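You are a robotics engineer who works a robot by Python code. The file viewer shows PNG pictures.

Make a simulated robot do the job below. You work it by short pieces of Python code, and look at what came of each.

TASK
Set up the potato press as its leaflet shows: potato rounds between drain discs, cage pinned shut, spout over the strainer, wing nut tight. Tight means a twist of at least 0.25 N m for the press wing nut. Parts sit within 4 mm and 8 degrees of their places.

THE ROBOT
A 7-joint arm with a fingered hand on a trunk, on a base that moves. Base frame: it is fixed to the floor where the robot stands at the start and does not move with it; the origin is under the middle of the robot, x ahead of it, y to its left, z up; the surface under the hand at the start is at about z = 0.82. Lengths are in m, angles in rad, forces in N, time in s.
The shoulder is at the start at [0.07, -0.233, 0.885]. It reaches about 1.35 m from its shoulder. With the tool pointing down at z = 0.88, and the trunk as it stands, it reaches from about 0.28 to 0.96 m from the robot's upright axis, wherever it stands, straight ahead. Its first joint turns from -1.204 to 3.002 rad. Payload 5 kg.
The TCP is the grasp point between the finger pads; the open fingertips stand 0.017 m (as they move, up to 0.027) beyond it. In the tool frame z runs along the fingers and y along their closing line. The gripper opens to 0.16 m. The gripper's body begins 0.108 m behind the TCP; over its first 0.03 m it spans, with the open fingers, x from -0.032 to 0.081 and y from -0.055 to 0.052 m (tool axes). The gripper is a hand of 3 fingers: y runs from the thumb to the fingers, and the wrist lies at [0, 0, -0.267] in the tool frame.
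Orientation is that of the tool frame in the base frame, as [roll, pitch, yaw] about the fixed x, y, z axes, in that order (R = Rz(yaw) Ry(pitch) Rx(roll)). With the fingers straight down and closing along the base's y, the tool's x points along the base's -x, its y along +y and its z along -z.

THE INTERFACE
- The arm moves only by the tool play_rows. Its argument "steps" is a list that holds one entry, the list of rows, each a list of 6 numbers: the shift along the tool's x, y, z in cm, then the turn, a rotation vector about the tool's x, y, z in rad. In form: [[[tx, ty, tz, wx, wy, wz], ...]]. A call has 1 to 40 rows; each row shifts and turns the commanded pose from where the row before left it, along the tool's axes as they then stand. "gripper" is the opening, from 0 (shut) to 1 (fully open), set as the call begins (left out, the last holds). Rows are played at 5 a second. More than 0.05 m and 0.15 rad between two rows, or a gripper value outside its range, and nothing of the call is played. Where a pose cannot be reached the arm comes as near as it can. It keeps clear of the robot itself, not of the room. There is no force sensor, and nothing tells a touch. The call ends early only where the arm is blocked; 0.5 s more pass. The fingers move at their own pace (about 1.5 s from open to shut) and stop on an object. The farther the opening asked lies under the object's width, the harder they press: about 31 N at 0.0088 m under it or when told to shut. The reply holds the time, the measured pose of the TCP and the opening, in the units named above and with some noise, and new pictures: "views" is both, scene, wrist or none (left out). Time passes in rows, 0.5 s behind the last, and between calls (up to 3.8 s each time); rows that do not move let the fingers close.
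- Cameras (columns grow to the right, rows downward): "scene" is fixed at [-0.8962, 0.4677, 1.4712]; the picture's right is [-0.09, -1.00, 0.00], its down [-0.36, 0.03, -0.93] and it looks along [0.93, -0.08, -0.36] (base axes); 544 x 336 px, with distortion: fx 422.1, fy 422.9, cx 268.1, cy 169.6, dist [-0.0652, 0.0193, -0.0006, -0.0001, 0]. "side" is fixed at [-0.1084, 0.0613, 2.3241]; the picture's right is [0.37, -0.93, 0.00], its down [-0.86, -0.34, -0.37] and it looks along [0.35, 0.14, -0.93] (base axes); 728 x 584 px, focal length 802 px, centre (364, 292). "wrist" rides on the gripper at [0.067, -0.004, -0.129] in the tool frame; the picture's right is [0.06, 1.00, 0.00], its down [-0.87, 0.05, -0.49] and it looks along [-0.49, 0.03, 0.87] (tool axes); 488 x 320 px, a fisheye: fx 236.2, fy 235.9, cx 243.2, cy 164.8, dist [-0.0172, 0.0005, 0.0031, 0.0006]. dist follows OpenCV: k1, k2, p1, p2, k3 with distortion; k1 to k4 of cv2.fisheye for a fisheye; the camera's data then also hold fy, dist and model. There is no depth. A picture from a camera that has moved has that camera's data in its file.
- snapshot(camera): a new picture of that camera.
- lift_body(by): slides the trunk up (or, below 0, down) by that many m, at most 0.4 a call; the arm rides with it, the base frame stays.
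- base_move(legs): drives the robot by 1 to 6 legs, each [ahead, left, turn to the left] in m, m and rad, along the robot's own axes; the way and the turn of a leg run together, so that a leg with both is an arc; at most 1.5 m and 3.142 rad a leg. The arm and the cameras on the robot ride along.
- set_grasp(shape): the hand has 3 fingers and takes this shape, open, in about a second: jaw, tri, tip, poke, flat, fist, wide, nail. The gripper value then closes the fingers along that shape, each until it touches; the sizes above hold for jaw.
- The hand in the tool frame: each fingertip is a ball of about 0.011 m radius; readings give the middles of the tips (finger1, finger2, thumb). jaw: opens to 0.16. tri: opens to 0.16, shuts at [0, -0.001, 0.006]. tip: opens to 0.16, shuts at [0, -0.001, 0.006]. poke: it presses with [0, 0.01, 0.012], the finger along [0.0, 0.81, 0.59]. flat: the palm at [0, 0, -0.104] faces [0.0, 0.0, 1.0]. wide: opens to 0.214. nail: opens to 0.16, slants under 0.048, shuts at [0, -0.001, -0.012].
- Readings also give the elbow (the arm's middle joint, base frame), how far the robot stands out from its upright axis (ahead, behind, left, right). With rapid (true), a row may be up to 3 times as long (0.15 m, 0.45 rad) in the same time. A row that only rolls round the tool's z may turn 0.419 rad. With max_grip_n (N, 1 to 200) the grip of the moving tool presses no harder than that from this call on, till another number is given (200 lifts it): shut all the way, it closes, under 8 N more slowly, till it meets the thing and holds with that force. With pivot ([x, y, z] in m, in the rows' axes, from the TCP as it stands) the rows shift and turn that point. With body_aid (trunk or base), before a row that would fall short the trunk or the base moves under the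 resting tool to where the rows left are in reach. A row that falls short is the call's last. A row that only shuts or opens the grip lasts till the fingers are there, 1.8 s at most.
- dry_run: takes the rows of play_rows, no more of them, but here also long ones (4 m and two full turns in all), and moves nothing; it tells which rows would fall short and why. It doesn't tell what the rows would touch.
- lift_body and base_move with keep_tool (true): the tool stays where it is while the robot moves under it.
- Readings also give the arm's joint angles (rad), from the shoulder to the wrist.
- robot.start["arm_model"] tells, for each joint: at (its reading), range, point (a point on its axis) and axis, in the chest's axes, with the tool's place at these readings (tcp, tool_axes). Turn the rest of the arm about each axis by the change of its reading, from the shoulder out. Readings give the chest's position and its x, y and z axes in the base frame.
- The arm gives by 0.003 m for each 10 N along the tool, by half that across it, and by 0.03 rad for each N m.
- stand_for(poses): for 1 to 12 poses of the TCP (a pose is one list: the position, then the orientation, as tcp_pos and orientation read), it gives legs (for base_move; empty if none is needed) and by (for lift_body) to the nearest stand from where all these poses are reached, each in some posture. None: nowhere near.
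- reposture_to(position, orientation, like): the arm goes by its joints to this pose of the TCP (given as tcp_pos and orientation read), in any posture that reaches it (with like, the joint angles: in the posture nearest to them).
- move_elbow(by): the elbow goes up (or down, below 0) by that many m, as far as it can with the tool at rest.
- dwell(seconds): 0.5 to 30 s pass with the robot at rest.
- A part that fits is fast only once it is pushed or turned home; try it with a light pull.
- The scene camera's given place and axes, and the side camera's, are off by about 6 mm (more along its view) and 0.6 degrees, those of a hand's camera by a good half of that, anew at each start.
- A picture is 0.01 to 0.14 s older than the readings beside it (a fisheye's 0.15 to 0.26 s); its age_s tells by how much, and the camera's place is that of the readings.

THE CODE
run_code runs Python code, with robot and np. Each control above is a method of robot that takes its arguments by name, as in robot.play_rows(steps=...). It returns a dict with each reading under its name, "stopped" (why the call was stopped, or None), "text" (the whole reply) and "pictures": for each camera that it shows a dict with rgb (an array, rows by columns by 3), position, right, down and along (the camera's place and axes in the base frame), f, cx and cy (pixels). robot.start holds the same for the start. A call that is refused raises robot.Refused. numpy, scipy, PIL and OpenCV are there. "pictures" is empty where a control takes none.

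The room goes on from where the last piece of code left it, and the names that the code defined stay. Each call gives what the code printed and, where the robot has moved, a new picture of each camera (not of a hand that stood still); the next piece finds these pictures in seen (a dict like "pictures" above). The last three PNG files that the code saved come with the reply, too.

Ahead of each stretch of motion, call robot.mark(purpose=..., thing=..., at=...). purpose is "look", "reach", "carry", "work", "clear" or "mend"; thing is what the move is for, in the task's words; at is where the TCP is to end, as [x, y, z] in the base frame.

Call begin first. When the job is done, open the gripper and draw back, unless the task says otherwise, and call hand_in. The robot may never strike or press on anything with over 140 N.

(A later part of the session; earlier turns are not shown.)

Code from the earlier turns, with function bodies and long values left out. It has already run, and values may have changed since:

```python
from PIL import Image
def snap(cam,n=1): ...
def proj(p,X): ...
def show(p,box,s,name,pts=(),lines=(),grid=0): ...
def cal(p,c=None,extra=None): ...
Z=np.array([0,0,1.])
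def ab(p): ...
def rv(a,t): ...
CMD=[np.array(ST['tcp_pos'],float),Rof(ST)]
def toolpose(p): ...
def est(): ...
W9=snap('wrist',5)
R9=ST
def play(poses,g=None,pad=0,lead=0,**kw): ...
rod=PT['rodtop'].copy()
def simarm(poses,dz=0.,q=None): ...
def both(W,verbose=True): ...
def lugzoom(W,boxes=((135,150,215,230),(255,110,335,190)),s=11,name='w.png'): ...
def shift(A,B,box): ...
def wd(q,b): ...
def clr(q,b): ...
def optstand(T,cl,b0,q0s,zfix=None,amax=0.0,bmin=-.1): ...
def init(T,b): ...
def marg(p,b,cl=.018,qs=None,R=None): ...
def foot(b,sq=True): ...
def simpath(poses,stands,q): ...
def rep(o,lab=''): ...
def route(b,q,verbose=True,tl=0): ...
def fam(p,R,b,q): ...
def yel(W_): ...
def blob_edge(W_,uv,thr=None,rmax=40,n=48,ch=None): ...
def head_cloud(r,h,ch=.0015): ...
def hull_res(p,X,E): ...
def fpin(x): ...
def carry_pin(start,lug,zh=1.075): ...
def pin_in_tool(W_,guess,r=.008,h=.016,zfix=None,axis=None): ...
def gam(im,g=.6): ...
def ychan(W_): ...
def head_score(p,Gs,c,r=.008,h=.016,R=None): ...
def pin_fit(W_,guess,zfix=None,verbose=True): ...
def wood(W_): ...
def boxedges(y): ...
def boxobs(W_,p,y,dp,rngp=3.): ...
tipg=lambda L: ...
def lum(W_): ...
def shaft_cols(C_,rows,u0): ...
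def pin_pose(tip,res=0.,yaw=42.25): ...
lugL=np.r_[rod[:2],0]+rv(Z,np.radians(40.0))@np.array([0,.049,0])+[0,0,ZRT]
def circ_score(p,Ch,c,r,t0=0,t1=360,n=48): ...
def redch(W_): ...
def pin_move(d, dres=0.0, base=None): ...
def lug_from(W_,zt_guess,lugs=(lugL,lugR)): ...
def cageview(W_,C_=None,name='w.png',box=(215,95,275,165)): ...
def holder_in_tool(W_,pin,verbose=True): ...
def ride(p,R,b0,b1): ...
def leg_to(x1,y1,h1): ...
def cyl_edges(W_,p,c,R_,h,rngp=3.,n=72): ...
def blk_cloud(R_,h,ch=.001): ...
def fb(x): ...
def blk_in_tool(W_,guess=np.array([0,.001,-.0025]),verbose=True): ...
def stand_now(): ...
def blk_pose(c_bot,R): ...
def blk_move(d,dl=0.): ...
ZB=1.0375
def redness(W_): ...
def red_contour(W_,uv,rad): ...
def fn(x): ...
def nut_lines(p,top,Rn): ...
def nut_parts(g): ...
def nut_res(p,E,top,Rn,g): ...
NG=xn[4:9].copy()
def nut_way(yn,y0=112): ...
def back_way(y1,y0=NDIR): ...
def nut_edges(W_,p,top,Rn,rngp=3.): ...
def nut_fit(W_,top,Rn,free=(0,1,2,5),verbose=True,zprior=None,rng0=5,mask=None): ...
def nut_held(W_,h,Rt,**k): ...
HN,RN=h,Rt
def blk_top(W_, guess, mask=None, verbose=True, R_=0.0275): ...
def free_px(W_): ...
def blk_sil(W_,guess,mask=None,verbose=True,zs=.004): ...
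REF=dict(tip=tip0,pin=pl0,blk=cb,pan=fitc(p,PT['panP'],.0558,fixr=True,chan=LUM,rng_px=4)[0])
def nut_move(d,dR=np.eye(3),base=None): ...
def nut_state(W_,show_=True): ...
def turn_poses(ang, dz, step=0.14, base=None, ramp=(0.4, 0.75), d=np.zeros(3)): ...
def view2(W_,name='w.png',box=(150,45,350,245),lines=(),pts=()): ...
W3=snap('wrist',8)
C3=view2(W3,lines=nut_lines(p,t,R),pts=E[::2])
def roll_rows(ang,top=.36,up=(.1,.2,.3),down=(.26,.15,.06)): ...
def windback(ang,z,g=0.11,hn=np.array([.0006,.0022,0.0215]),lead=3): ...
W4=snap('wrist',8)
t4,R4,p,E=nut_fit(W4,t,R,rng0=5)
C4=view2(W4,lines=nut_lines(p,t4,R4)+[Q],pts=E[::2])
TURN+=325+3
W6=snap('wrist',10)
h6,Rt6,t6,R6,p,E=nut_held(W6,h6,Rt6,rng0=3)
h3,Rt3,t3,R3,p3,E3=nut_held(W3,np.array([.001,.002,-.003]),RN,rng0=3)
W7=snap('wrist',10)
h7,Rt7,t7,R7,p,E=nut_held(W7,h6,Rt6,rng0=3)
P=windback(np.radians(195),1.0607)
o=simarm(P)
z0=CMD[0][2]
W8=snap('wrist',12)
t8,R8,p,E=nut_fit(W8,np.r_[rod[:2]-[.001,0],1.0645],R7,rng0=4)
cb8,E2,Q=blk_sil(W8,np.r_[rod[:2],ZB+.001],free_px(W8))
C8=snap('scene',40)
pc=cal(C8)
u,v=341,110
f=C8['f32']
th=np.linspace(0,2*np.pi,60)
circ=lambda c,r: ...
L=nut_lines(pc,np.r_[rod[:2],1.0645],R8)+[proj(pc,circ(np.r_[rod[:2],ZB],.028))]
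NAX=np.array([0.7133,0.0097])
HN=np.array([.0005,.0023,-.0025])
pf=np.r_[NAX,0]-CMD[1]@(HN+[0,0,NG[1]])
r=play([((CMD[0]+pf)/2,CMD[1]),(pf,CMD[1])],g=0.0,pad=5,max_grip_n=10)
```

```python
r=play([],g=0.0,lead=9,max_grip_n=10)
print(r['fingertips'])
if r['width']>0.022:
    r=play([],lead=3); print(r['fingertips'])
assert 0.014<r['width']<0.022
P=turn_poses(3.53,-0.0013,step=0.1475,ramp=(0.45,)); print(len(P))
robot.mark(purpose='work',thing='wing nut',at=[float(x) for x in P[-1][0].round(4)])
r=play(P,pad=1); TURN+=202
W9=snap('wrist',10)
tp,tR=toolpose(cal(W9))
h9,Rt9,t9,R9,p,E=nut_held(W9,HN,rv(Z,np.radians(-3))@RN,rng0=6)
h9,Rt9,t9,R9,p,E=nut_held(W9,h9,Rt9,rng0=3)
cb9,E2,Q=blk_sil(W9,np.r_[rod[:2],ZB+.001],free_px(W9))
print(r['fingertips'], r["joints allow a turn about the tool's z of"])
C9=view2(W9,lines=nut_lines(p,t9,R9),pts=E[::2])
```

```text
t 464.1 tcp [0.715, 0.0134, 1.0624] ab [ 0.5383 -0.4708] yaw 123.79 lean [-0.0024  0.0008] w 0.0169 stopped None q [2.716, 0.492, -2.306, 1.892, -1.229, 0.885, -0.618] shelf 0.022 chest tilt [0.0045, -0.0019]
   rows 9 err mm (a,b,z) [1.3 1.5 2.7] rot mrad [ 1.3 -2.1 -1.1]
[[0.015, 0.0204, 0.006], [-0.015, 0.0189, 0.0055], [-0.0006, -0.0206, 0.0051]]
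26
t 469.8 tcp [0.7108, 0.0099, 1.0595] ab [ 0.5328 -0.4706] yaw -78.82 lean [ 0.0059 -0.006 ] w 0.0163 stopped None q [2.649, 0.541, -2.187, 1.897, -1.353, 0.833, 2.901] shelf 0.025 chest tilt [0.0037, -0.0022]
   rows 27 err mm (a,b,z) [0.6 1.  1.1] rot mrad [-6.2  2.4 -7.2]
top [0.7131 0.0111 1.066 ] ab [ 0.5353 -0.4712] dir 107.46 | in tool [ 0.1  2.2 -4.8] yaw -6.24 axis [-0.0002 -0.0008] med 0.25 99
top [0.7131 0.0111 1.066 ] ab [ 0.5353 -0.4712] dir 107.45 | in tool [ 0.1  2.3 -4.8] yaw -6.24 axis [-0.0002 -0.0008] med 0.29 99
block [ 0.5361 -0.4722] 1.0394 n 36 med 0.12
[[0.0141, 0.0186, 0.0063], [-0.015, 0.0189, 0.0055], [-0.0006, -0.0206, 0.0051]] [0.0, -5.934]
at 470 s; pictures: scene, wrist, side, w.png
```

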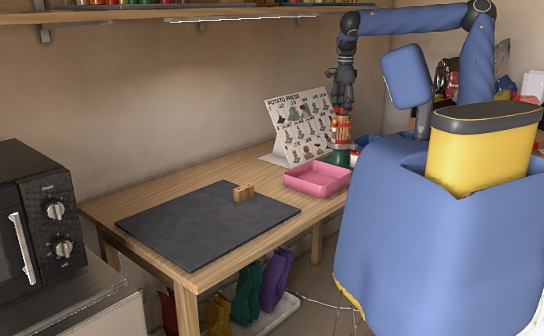

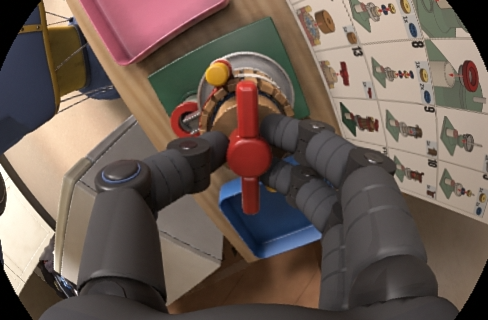

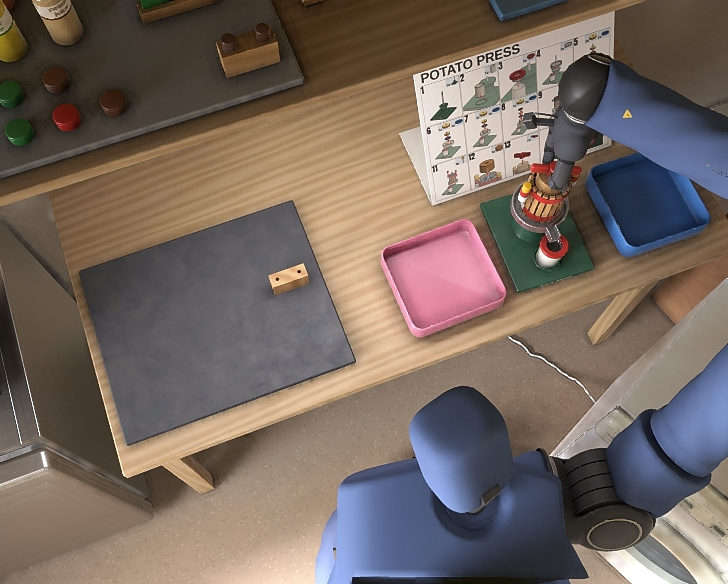

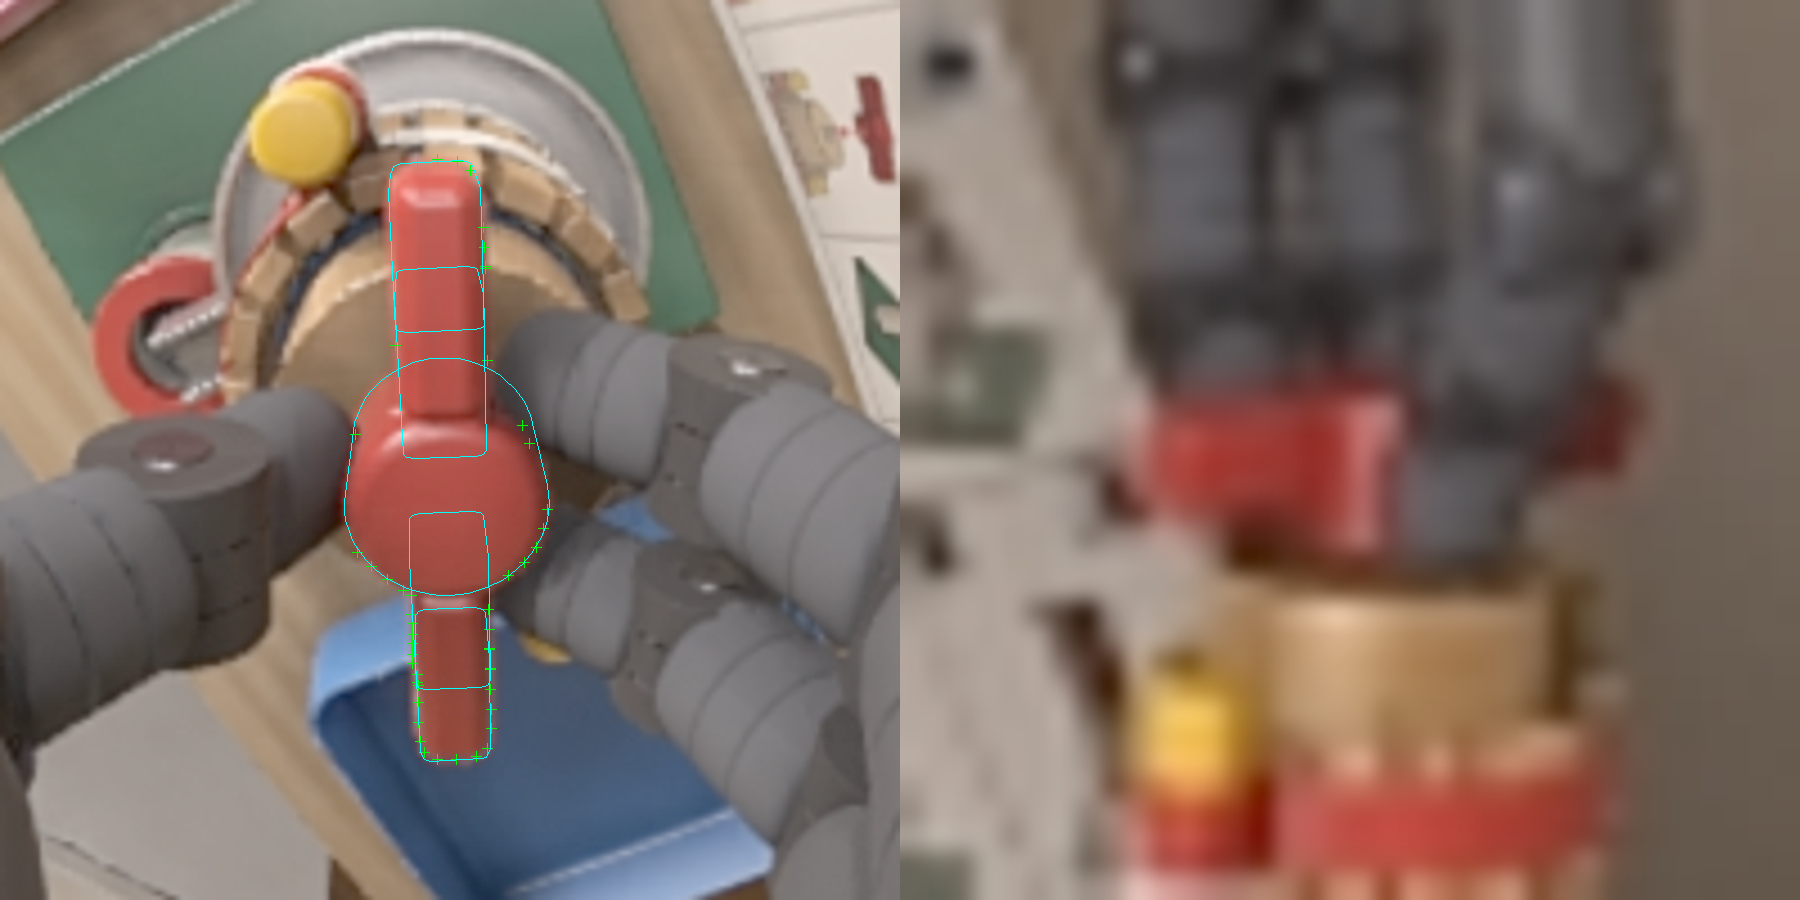

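```python
print('scene wing',shift(C3,C9,(331,105,340,115)))
P=windback(5.88,1.0592,hn=np.array([.0005,.0023,0.0212]))
o=simarm(P); print(len(P),o[-1][1].round(2),min(x[0] for x in o)); print(P[-1][0],CMD[0])
robot.mark(purpose='reach',thing='wing nut',at=[float(x) for x in P[-1][0].round(4)])
r=play(P,g=0.106,pad=1)
W10=snap('wrist',12)
t10,R10,p,E=nut_fit(W10,t9-[0,0,.001],R9,rng0=4)
print(r['fingertips'], r["joints allow a turn about the tool's z of"])
cb10,E2,Q=blk_sil(W10,np.r_[rod[:2],ZB+.001],free_px(W10))
C10=view2(W10,lines=nut_lines(p,t10,R10)+[Q],pts=E[::2])
print('scene wings',shift(C4,C10,(331,104,338,114)),shift(C4,C10,(345,103,354,112)))
```

```text
scene wing (array([-0.03,  0.08], dtype=float32), 0.983)
23 [ 2.87  0.36 -2.57  1.94 -0.88  0.97 -2.85] 0.024980257435771966
[0.7109 0.0097 1.0592] [0.7111 0.0087 1.0584]
t 476.6 tcp [0.7114, 0.0112, 1.0604] ab [ 0.5341 -0.47  ] yaw -101.62 lean [0.0022 0.0026] w 0.1053 stopped None q [2.719, 0.501, -2.299, 1.909, -1.225, 0.876, -2.948] shelf 0.029 chest tilt [0.0045, -0.0022]
   rows 24 err mm (a,b,z) [1.4 0.8 1.2] rot mrad [ 2.6 -0.6 -2.1]
top [0.7134 0.0105 1.0655] ab [ 0.5351 -0.4719] dir 107.73 | in tool [ 0.2  1.9 -5.2] yaw -29.42 axis [ 0.0086 -0.0049] med 0.29 71
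[[0.0153, 0.0623, 0.0071], [-0.0163, 0.0634, 0.0071], [0.0004, -0.0651, 0.005]] [5.934, 0.0]
block [ 0.5356 -0.4733] 1.0372 n 58 med 0.2
scene wings (array([0.03, 0.05], dtype=float32), 0.985) (array([0.36, 0.22], dtype=float32), 0.538)
at 477 s; pictures: scene, wrist, side, w.png
```

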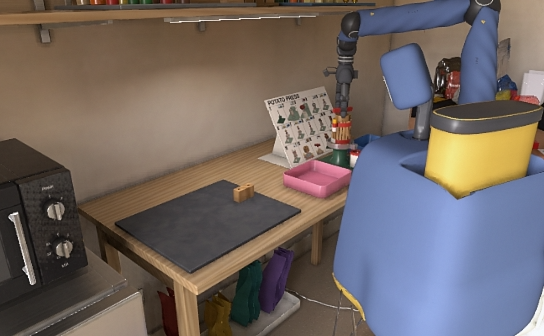

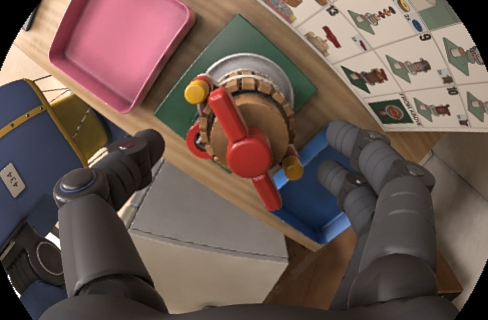

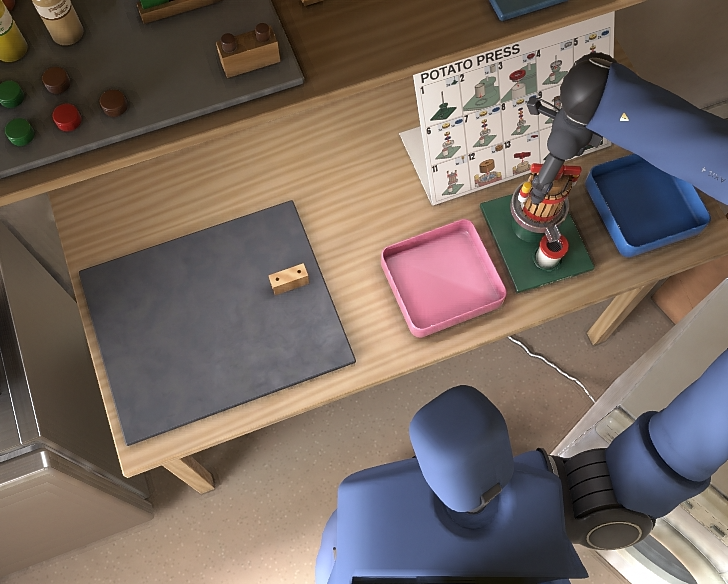

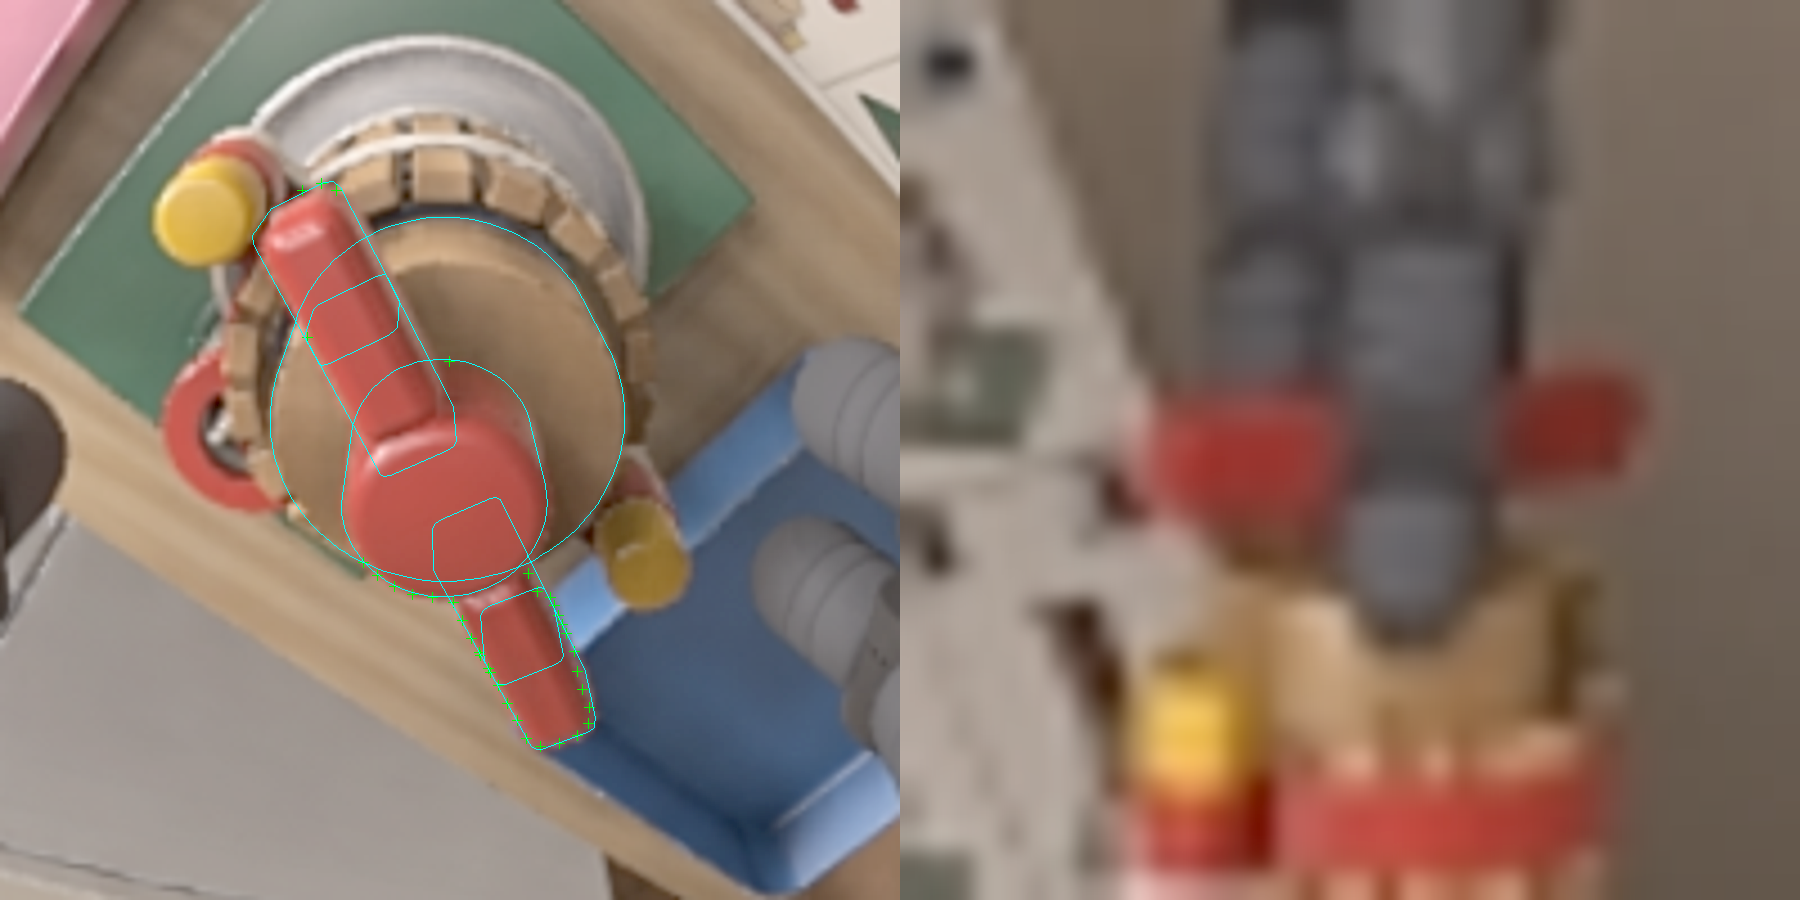

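```python
def cen(C,box):
    f=C['f32']; c=(f[...,0]-f[...,1])[box[1]:box[3],box[0]:box[2]]; w=np.clip(c-45,0,None); return round(float((w.sum(1)*np.arange(box[1],box[3])).sum()/w.sum()),2)
for nm,C in (('C3',C3),('C4',C4),('C9',C9),('C10',C10)):
    print(nm,cen(C,(333,104,339,116)),cen(C,(349,102,353,114)) if nm in('C4','C10') else '')
I=Image.new('RGB',(1800,1000))
I.paste(gam(show(W4,(205,85,295,185),10,None)),(0,0)); I.paste(gam(show(W10,(205,85,295,185),10,None)),(900,0)); I.save('w.png')
```

```text
C3 109.4 
C4 109.35 108.03
C9 109.98 
C10 109.97 108.46
at 477 s; pictures: w.png
```

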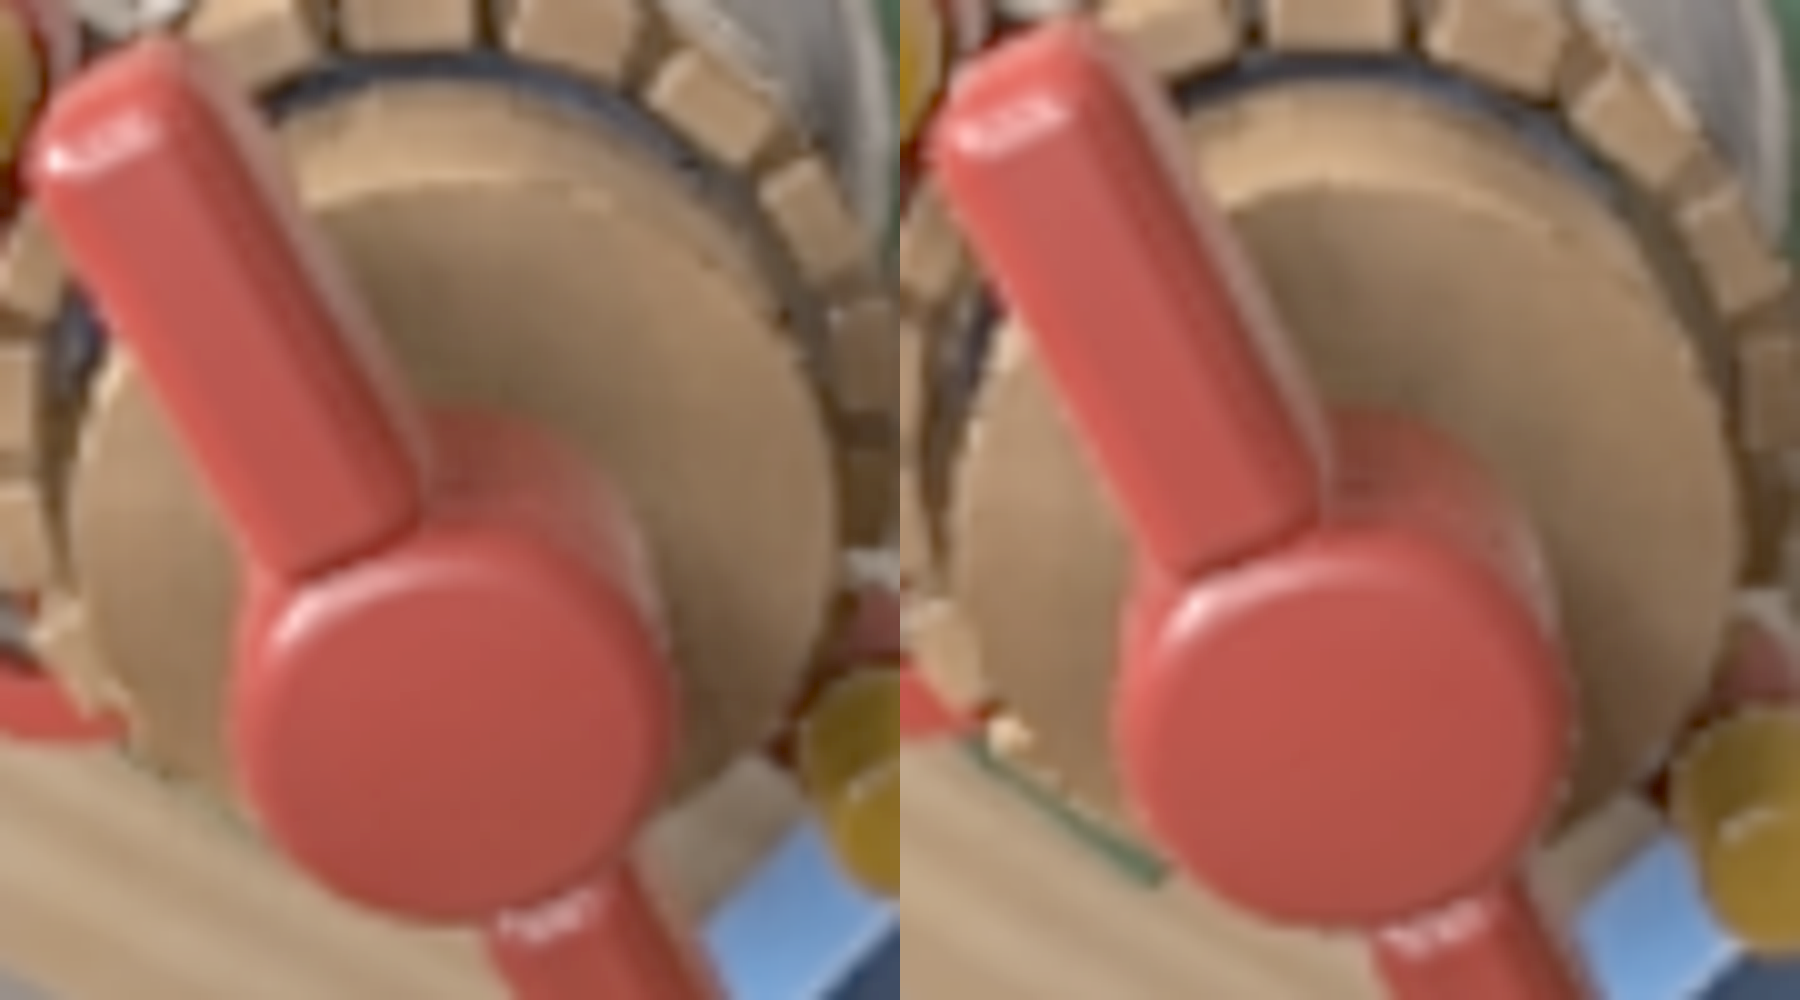

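```python
for nm,W_,t_,R_ in (('W3',W3,t3,R3),('W4',W4,t4,R4),('W6',W6,t6,R6),('W7',W7,t7,R7),('W8',W8,t8,R8),('W9',W9,t9,R9),('W10',W10,t10,R10)):
    cb_,_,_=blk_sil(W_,np.r_[rod[:2],ZB],free_px(W_),verbose=False,zs=1e-5)
    cam=cal(W_)['position']; dr=t_-cam; s=np.dot(cb_[:2]-cam[:2],dr[:2])/np.dot(dr[:2],dr[:2]); q_=cam+s*dr
    print(nm,'fit z',t_[2].round(4),'on block axis z',q_[2].round(4),'miss',(1000*ab(np.r_[q_[:2]-cb_[:2],0])).round(1),'view dir',ab(dr/np.linalg.norm(dr[:2])).round(2))
```

```text
W3 fit z 1.0675 on block axis z 1.0665 miss [-1.   0.3] view dir [-0.27 -0.96]
W4 fit z 1.0685 on block axis z 1.0668 miss [-0.7  0.9] view dir [-0.77 -0.64]
W6 fit z 1.0656 on block axis z 1.0662 miss [-1.4  0.4] view dir [-0.28 -0.96]
W7 fit z 1.0636 on block axis z 1.0667 miss [-0.9  0.3] view dir [-0.28 -0.96]
W8 fit z 1.0652 on block axis z 1.0651 miss [-0.9  0. ] view dir [0.01 1.  ]
W9 fit z 1.066 on block axis z 1.0645 miss [-1.   0.4] view dir [-0.4  -0.92]
W10 fit z 1.0655 on block axis z 1.0645 miss [-0.9  1. ] view dir [-0.73 -0.68]
at 477 s; pictures: none, as the robot has not moved
```

```python
HN=np.array([.0005,.0023,-.004])
r=play([],g=0.012,lead=1,max_grip_n=10); print(r['fingertips'])
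k=0
while r['width']>0.024 and k<3:
    r=play([],lead=4); print(r['fingertips']); k+=1
assert 0.014<r['width']<0.024
P=turn_poses(5.80,-0.0008,step=0.149,ramp=(0.5,)); print(len(P))
robot.mark(purpose='work',thing='wing nut',at=[float(x) for x in P[-1][0].round(4)])
r=play(P); TURN+=332
W11=snap('wrist',10)
def nut_any(W_,h0,yaws=(-34,-26,-18,-10,-2,6)):
    best=None
    for y in yaws:
        try: o=nut_held(W_,h0,rv(Z,np.radians(y-3.7))@RN,rng0=5,verbose=False)
        except Exception as e: continue
        e=nut_res(o[4],o[5],o[2],o[3],NG); sc=(np.abs(e)<.6).sum()
        if best is None or sc>best[0]: best=(sc,o)
    return nut_held(W_,best[1][0],best[1][1],rng0=3)
def gap(W_,t_):
    cb_,_,_=blk_sil(W_,np.r_[rod[:2],ZB],free_px(W_),verbose=False,zs=1e-5)
    cam=cal(W_)['position']; dr=t_-cam; s=np.dot(cb_[:2]-cam[:2],dr[:2])/np.dot(dr[:2],dr[:2]); return round(1000*((cam+s*dr)[2]-ZB-NG[1]),2)
h11,Rt11,t11,R11,p,E=nut_any(W11,HN)
print('gap',gap(W11,t11),r['fingertips'], r["joints allow a turn about the tool's z of"])
C11=view2(W11,lines=nut_lines(p,t11,R11),pts=E[::2])
```

```text
t 479.1 tcp [0.7121, 0.0122, 1.0599] ab [ 0.5353 -0.4698] yaw -101.73 lean [0.0051 0.002 ] w 0.0215 stopped None q [2.719, 0.501, -2.299, 1.909, -1.225, 0.873, -2.946] shelf 0.028 chest tilt [0.0049, -0.0019]
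   rows 1 err mm (a,b,z) [2.6 1.1 0.7] rot mrad [ 0.2 -2.4 -4.1]
[[0.015, 0.0164, 0.0067], [-0.0154, 0.0207, 0.0072], [-0.0001, -0.0211, 0.0043]]
40
t 487.5 tcp [0.7125, 0.0107, 1.0597] ab [ 0.5346 -0.4711] yaw -73.89 lean [ 0.0008 -0.0008] w 0.0204 stopped None q [2.646, 0.546, -2.183, 1.897, -1.353, 0.834, 2.813] shelf 0.023 chest tilt [0.0049, -0.0017]
   rows 40 err mm (a,b,z) [2.4 0.7 1.3] rot mrad [-0.6  3.3 -1.3]
top [0.7125 0.0105 1.0645] ab [ 0.5345 -0.4713] dir 112.45 | in tool [ 0.7  0.8 -4.2] yaw -6.39 axis [0.0001 0.    ] med 0.2 86
gap 1.56 [[0.015, 0.0164, 0.0067], [-0.015, 0.0182, 0.0061], [-0.0001, -0.0211, 0.0043]] [0.175, -5.934]
at 487 s; pictures: scene, wrist, side, w.png
```

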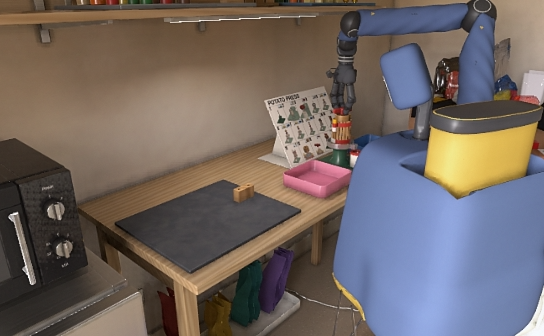

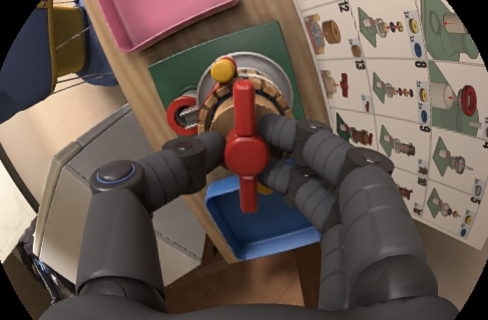

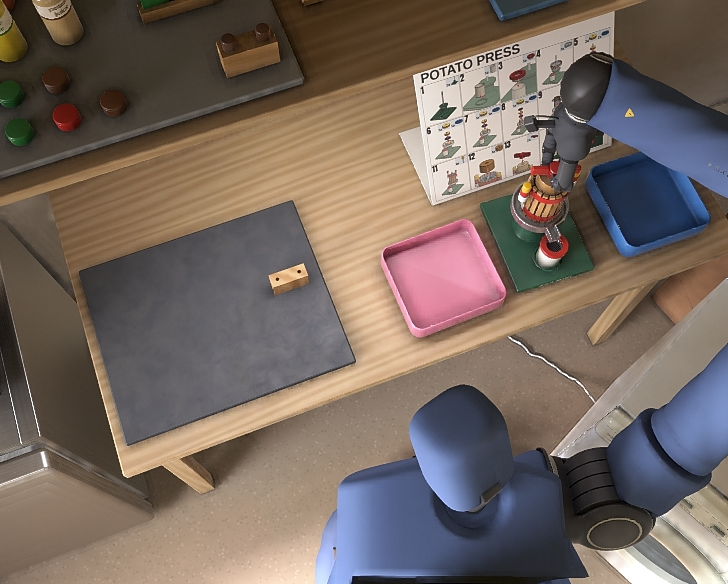

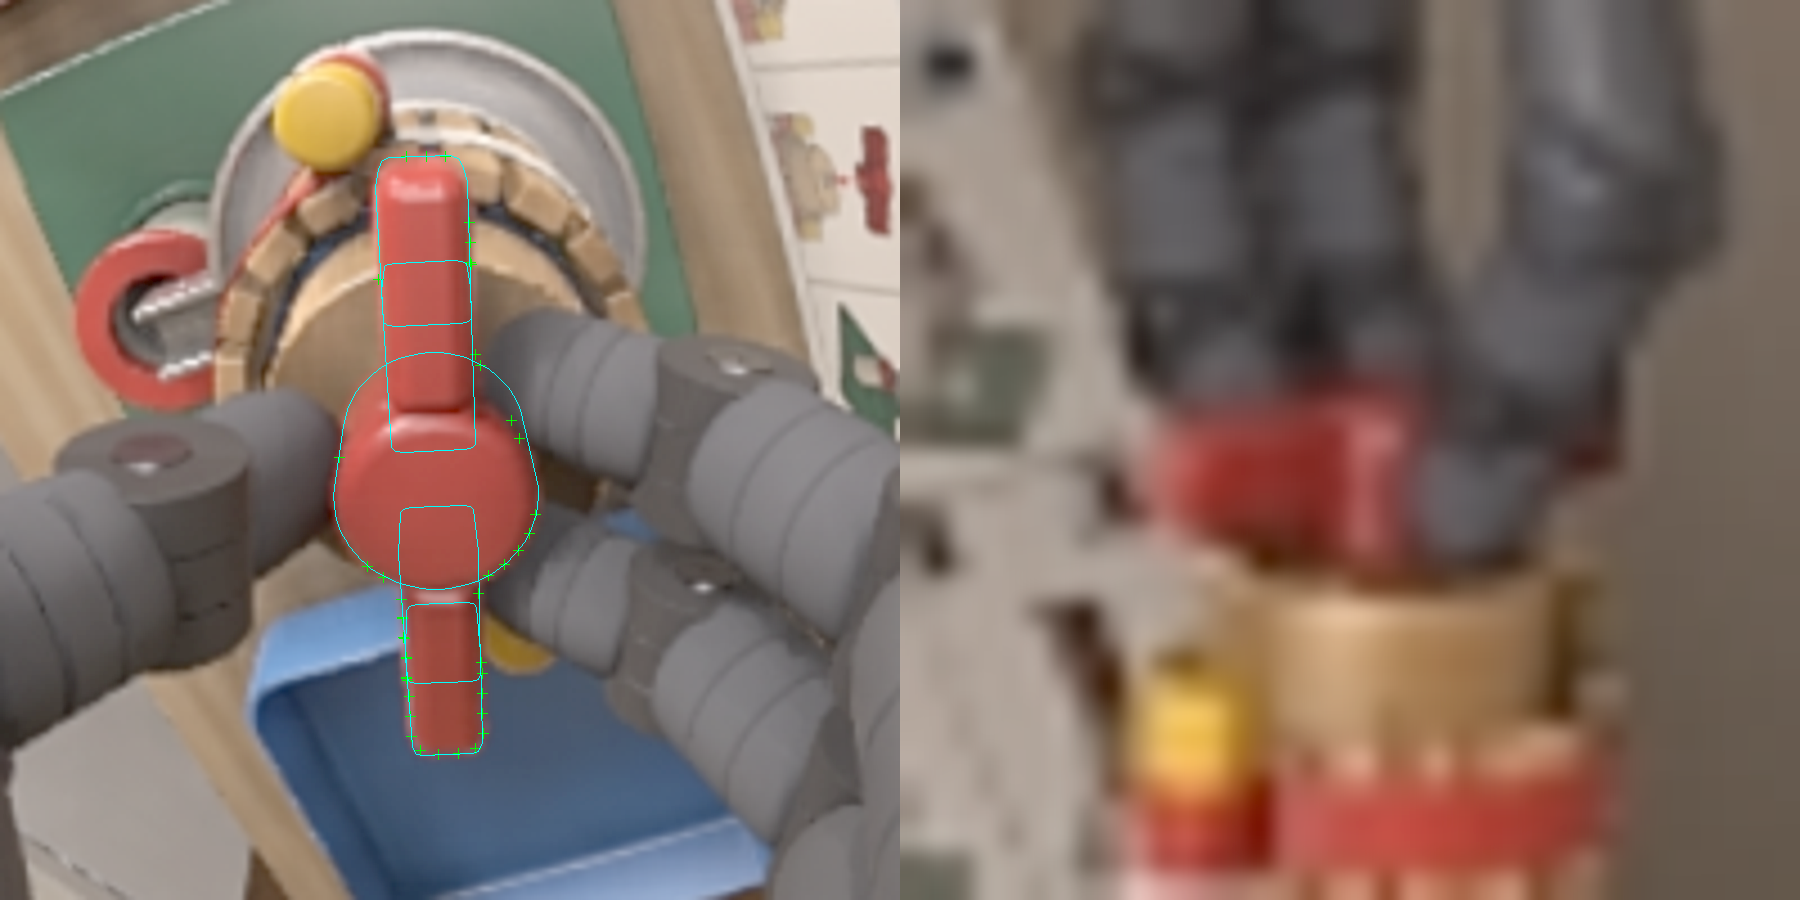

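```python
P=windback(5.80,1.0582,hn=np.array([.0005,.0020,0.0212]))
o=simarm(P); print(len(P),o[-1][1].round(2),min(x[0] for x in o)); print(P[-1][0],CMD[0])
robot.mark(purpose='reach',thing='wing nut',at=[float(x) for x in P[-1][0].round(4)])
r=play(P,g=0.106)
W12=snap('wrist',8)
t12,R12,p,E=nut_fit(W12,t11-[0,0,.001],R11,rng0=4)
print('gap',gap(W12,t12), r["joints allow a turn about the tool's z of"])
C12=view2(W12,lines=nut_lines(p,t12,R12),pts=E[::2])
tp,tR=toolpose(p); hh=tR.T@(t12-tp)
assert abs(hh[0])<.004 and abs(hh[1]-.002)<.003
r=play([],g=0.012,lead=1,max_grip_n=10); print(r['fingertips'])
W13=snap('wrist',4); h13,Rt13,t13,R13,p,E=nut_any(W13,HN)
```

```text
23 [ 2.87  0.37 -2.57  1.94 -0.88  0.96 -2.84] 0.025356177232250074
[0.7112 0.0096 1.0582] [0.7112 0.0085 1.0584]
t 494.0 tcp [0.7126, 0.0119, 1.0597] ab [ 0.5355 -0.4703] yaw -101.56 lean [0.0051 0.002 ] w 0.1043 stopped None q [2.738, 0.485, -2.332, 1.911, -1.189, 0.887, -2.943] shelf 0.029 chest tilt [0.0045, -0.002]
   rows 23 err mm (a,b,z) [2.6 0.8 1.5] rot mrad [-1.4 -1.7 -1.1]
top [0.7129 0.0113 1.0652] ab [ 0.5353 -0.4709] dir 113.67 | in tool [-0.2  1.1 -4.3] yaw -35.17 axis [0.0019 0.0018] med 0.21 74
gap 2.73 [5.934, 0.0]
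t 496.3 tcp [0.7131, 0.0117, 1.0593] ab [ 0.5357 -0.4708] yaw -101.56 lean [0.0071 0.0016] w 0.0231 stopped None q [2.738, 0.487, -2.332, 1.913, -1.189, 0.885, -2.941] shelf 0.029 chest tilt [0.0046, -0.0018]
   rows 1 err mm (a,b,z) [2.9 0.3 1.1] rot mrad [-3.  -2.9 -1.1]
[[0.0145, 0.0158, 0.0063], [-0.0152, 0.0234, 0.0073], [0.0002, -0.0226, 0.0038]]
top [0.7124 0.0104 1.0637] ab [ 0.5343 -0.4713] dir 103.66 | in tool [-1.3  0.2 -3.2] yaw -25.22 axis [ 0.0003 -0.0001] med 0.26 83
at 496 s; pictures: scene, wrist, side, w.png
```

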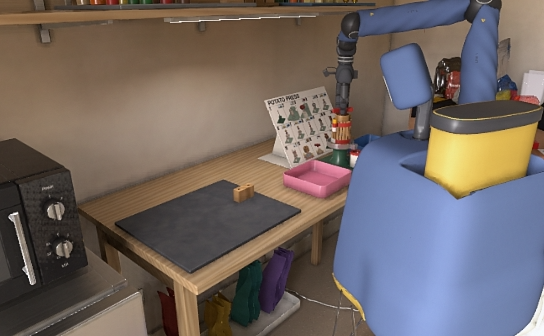

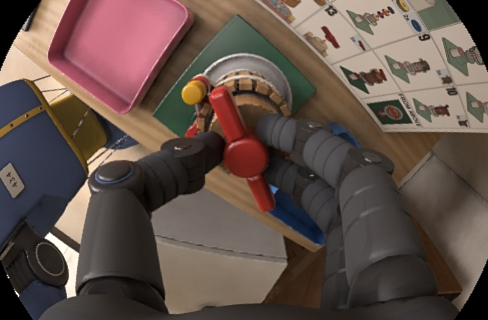

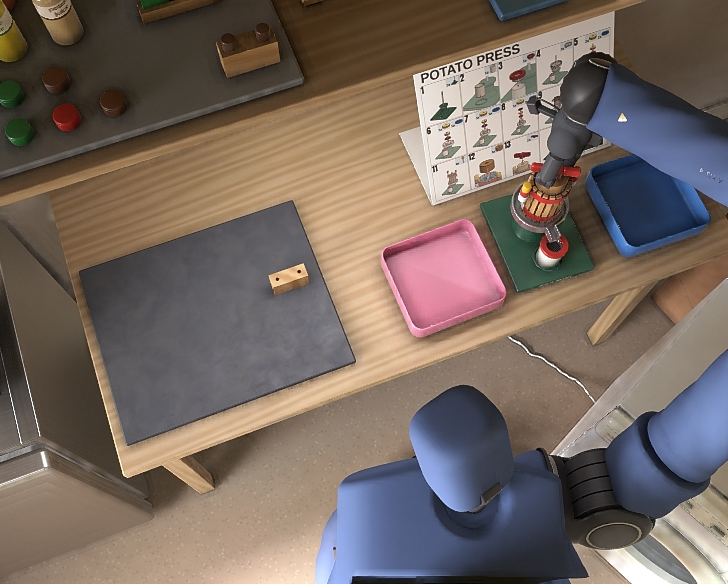

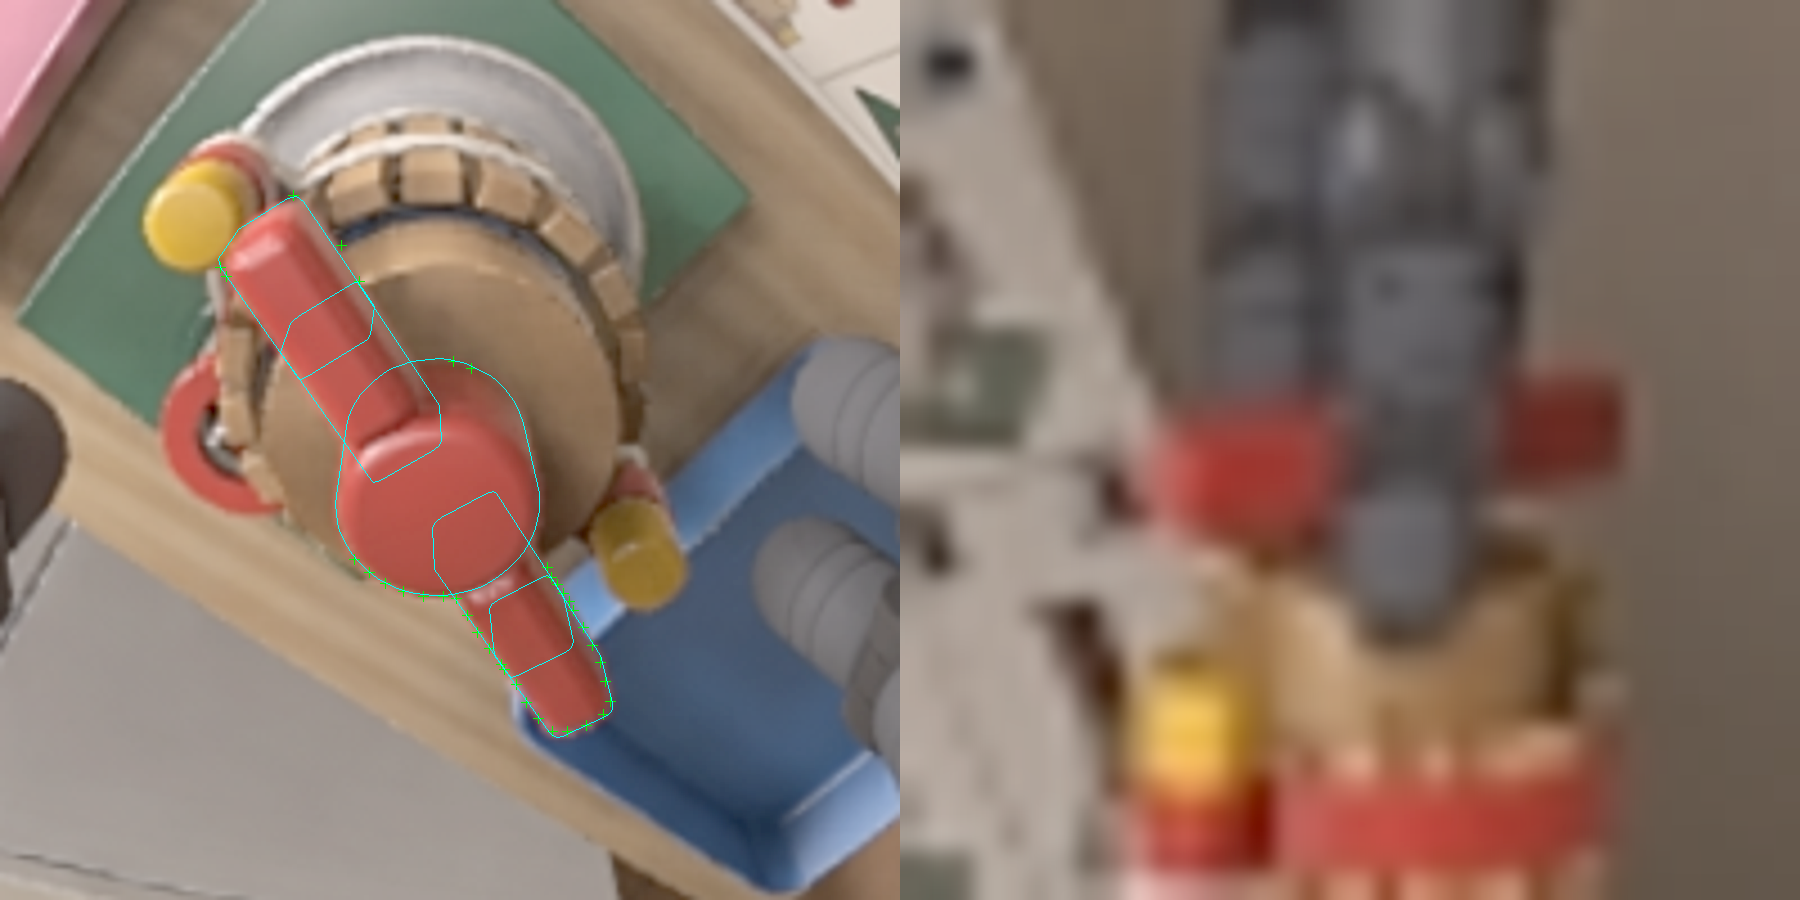

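```python
print('gap W13',gap(W13,t13))
for nm,W_ in (('W4',W4),('W10',W10),('W12',W12),('W3',W3),('W9',W9),('W11',W11)):
    cb_,_,_=blk_sil(W_,np.r_[rod[:2],ZB],free_px(W_),verbose=False,zs=1e-5); pn=pin_fit(W_,lugL,zfix=REF['pin'][2],verbose=False)[0]
    print(nm,'block-pin',(1000*ab(cb_-pn)).round(1))
for nm,C in (('C4',C4),('C10',C10),('C12',C12),('C11',C11)): print(nm,cen(C,(333,104,339,116)),cen(C,(349,102,353,114)) if nm!='C11' else '')
I=Image.new('RGB',(1800,1400))
for i,C in enumerate((C3,C9,C11)): I.paste(gam(show(C,(327,100,357,124),20,None),.8),(600*i,0))
I.paste(gam(show(W10,(200,80,300,180),9,None)),(0,490)); I.paste(gam(show(W12,(200,80,300,180),9,None)),(900,490)); I.save('w.png')
```

```text
gap W13 2.85
W4 block-pin [ -0.5 -50.2]
W10 block-pin [ -0.3 -50.3]
W12 block-pin [  0.5 -51. ]
W3 block-pin [ -0.4 -50.1]
W9 block-pin [ -0.6 -50.4]
W11 block-pin [ -2.2 -50. ]
C4 109.35 108.03
C10 109.97 108.46
C12 110.59 108.59
C11 110.53
at 496 s; pictures: w.png
```

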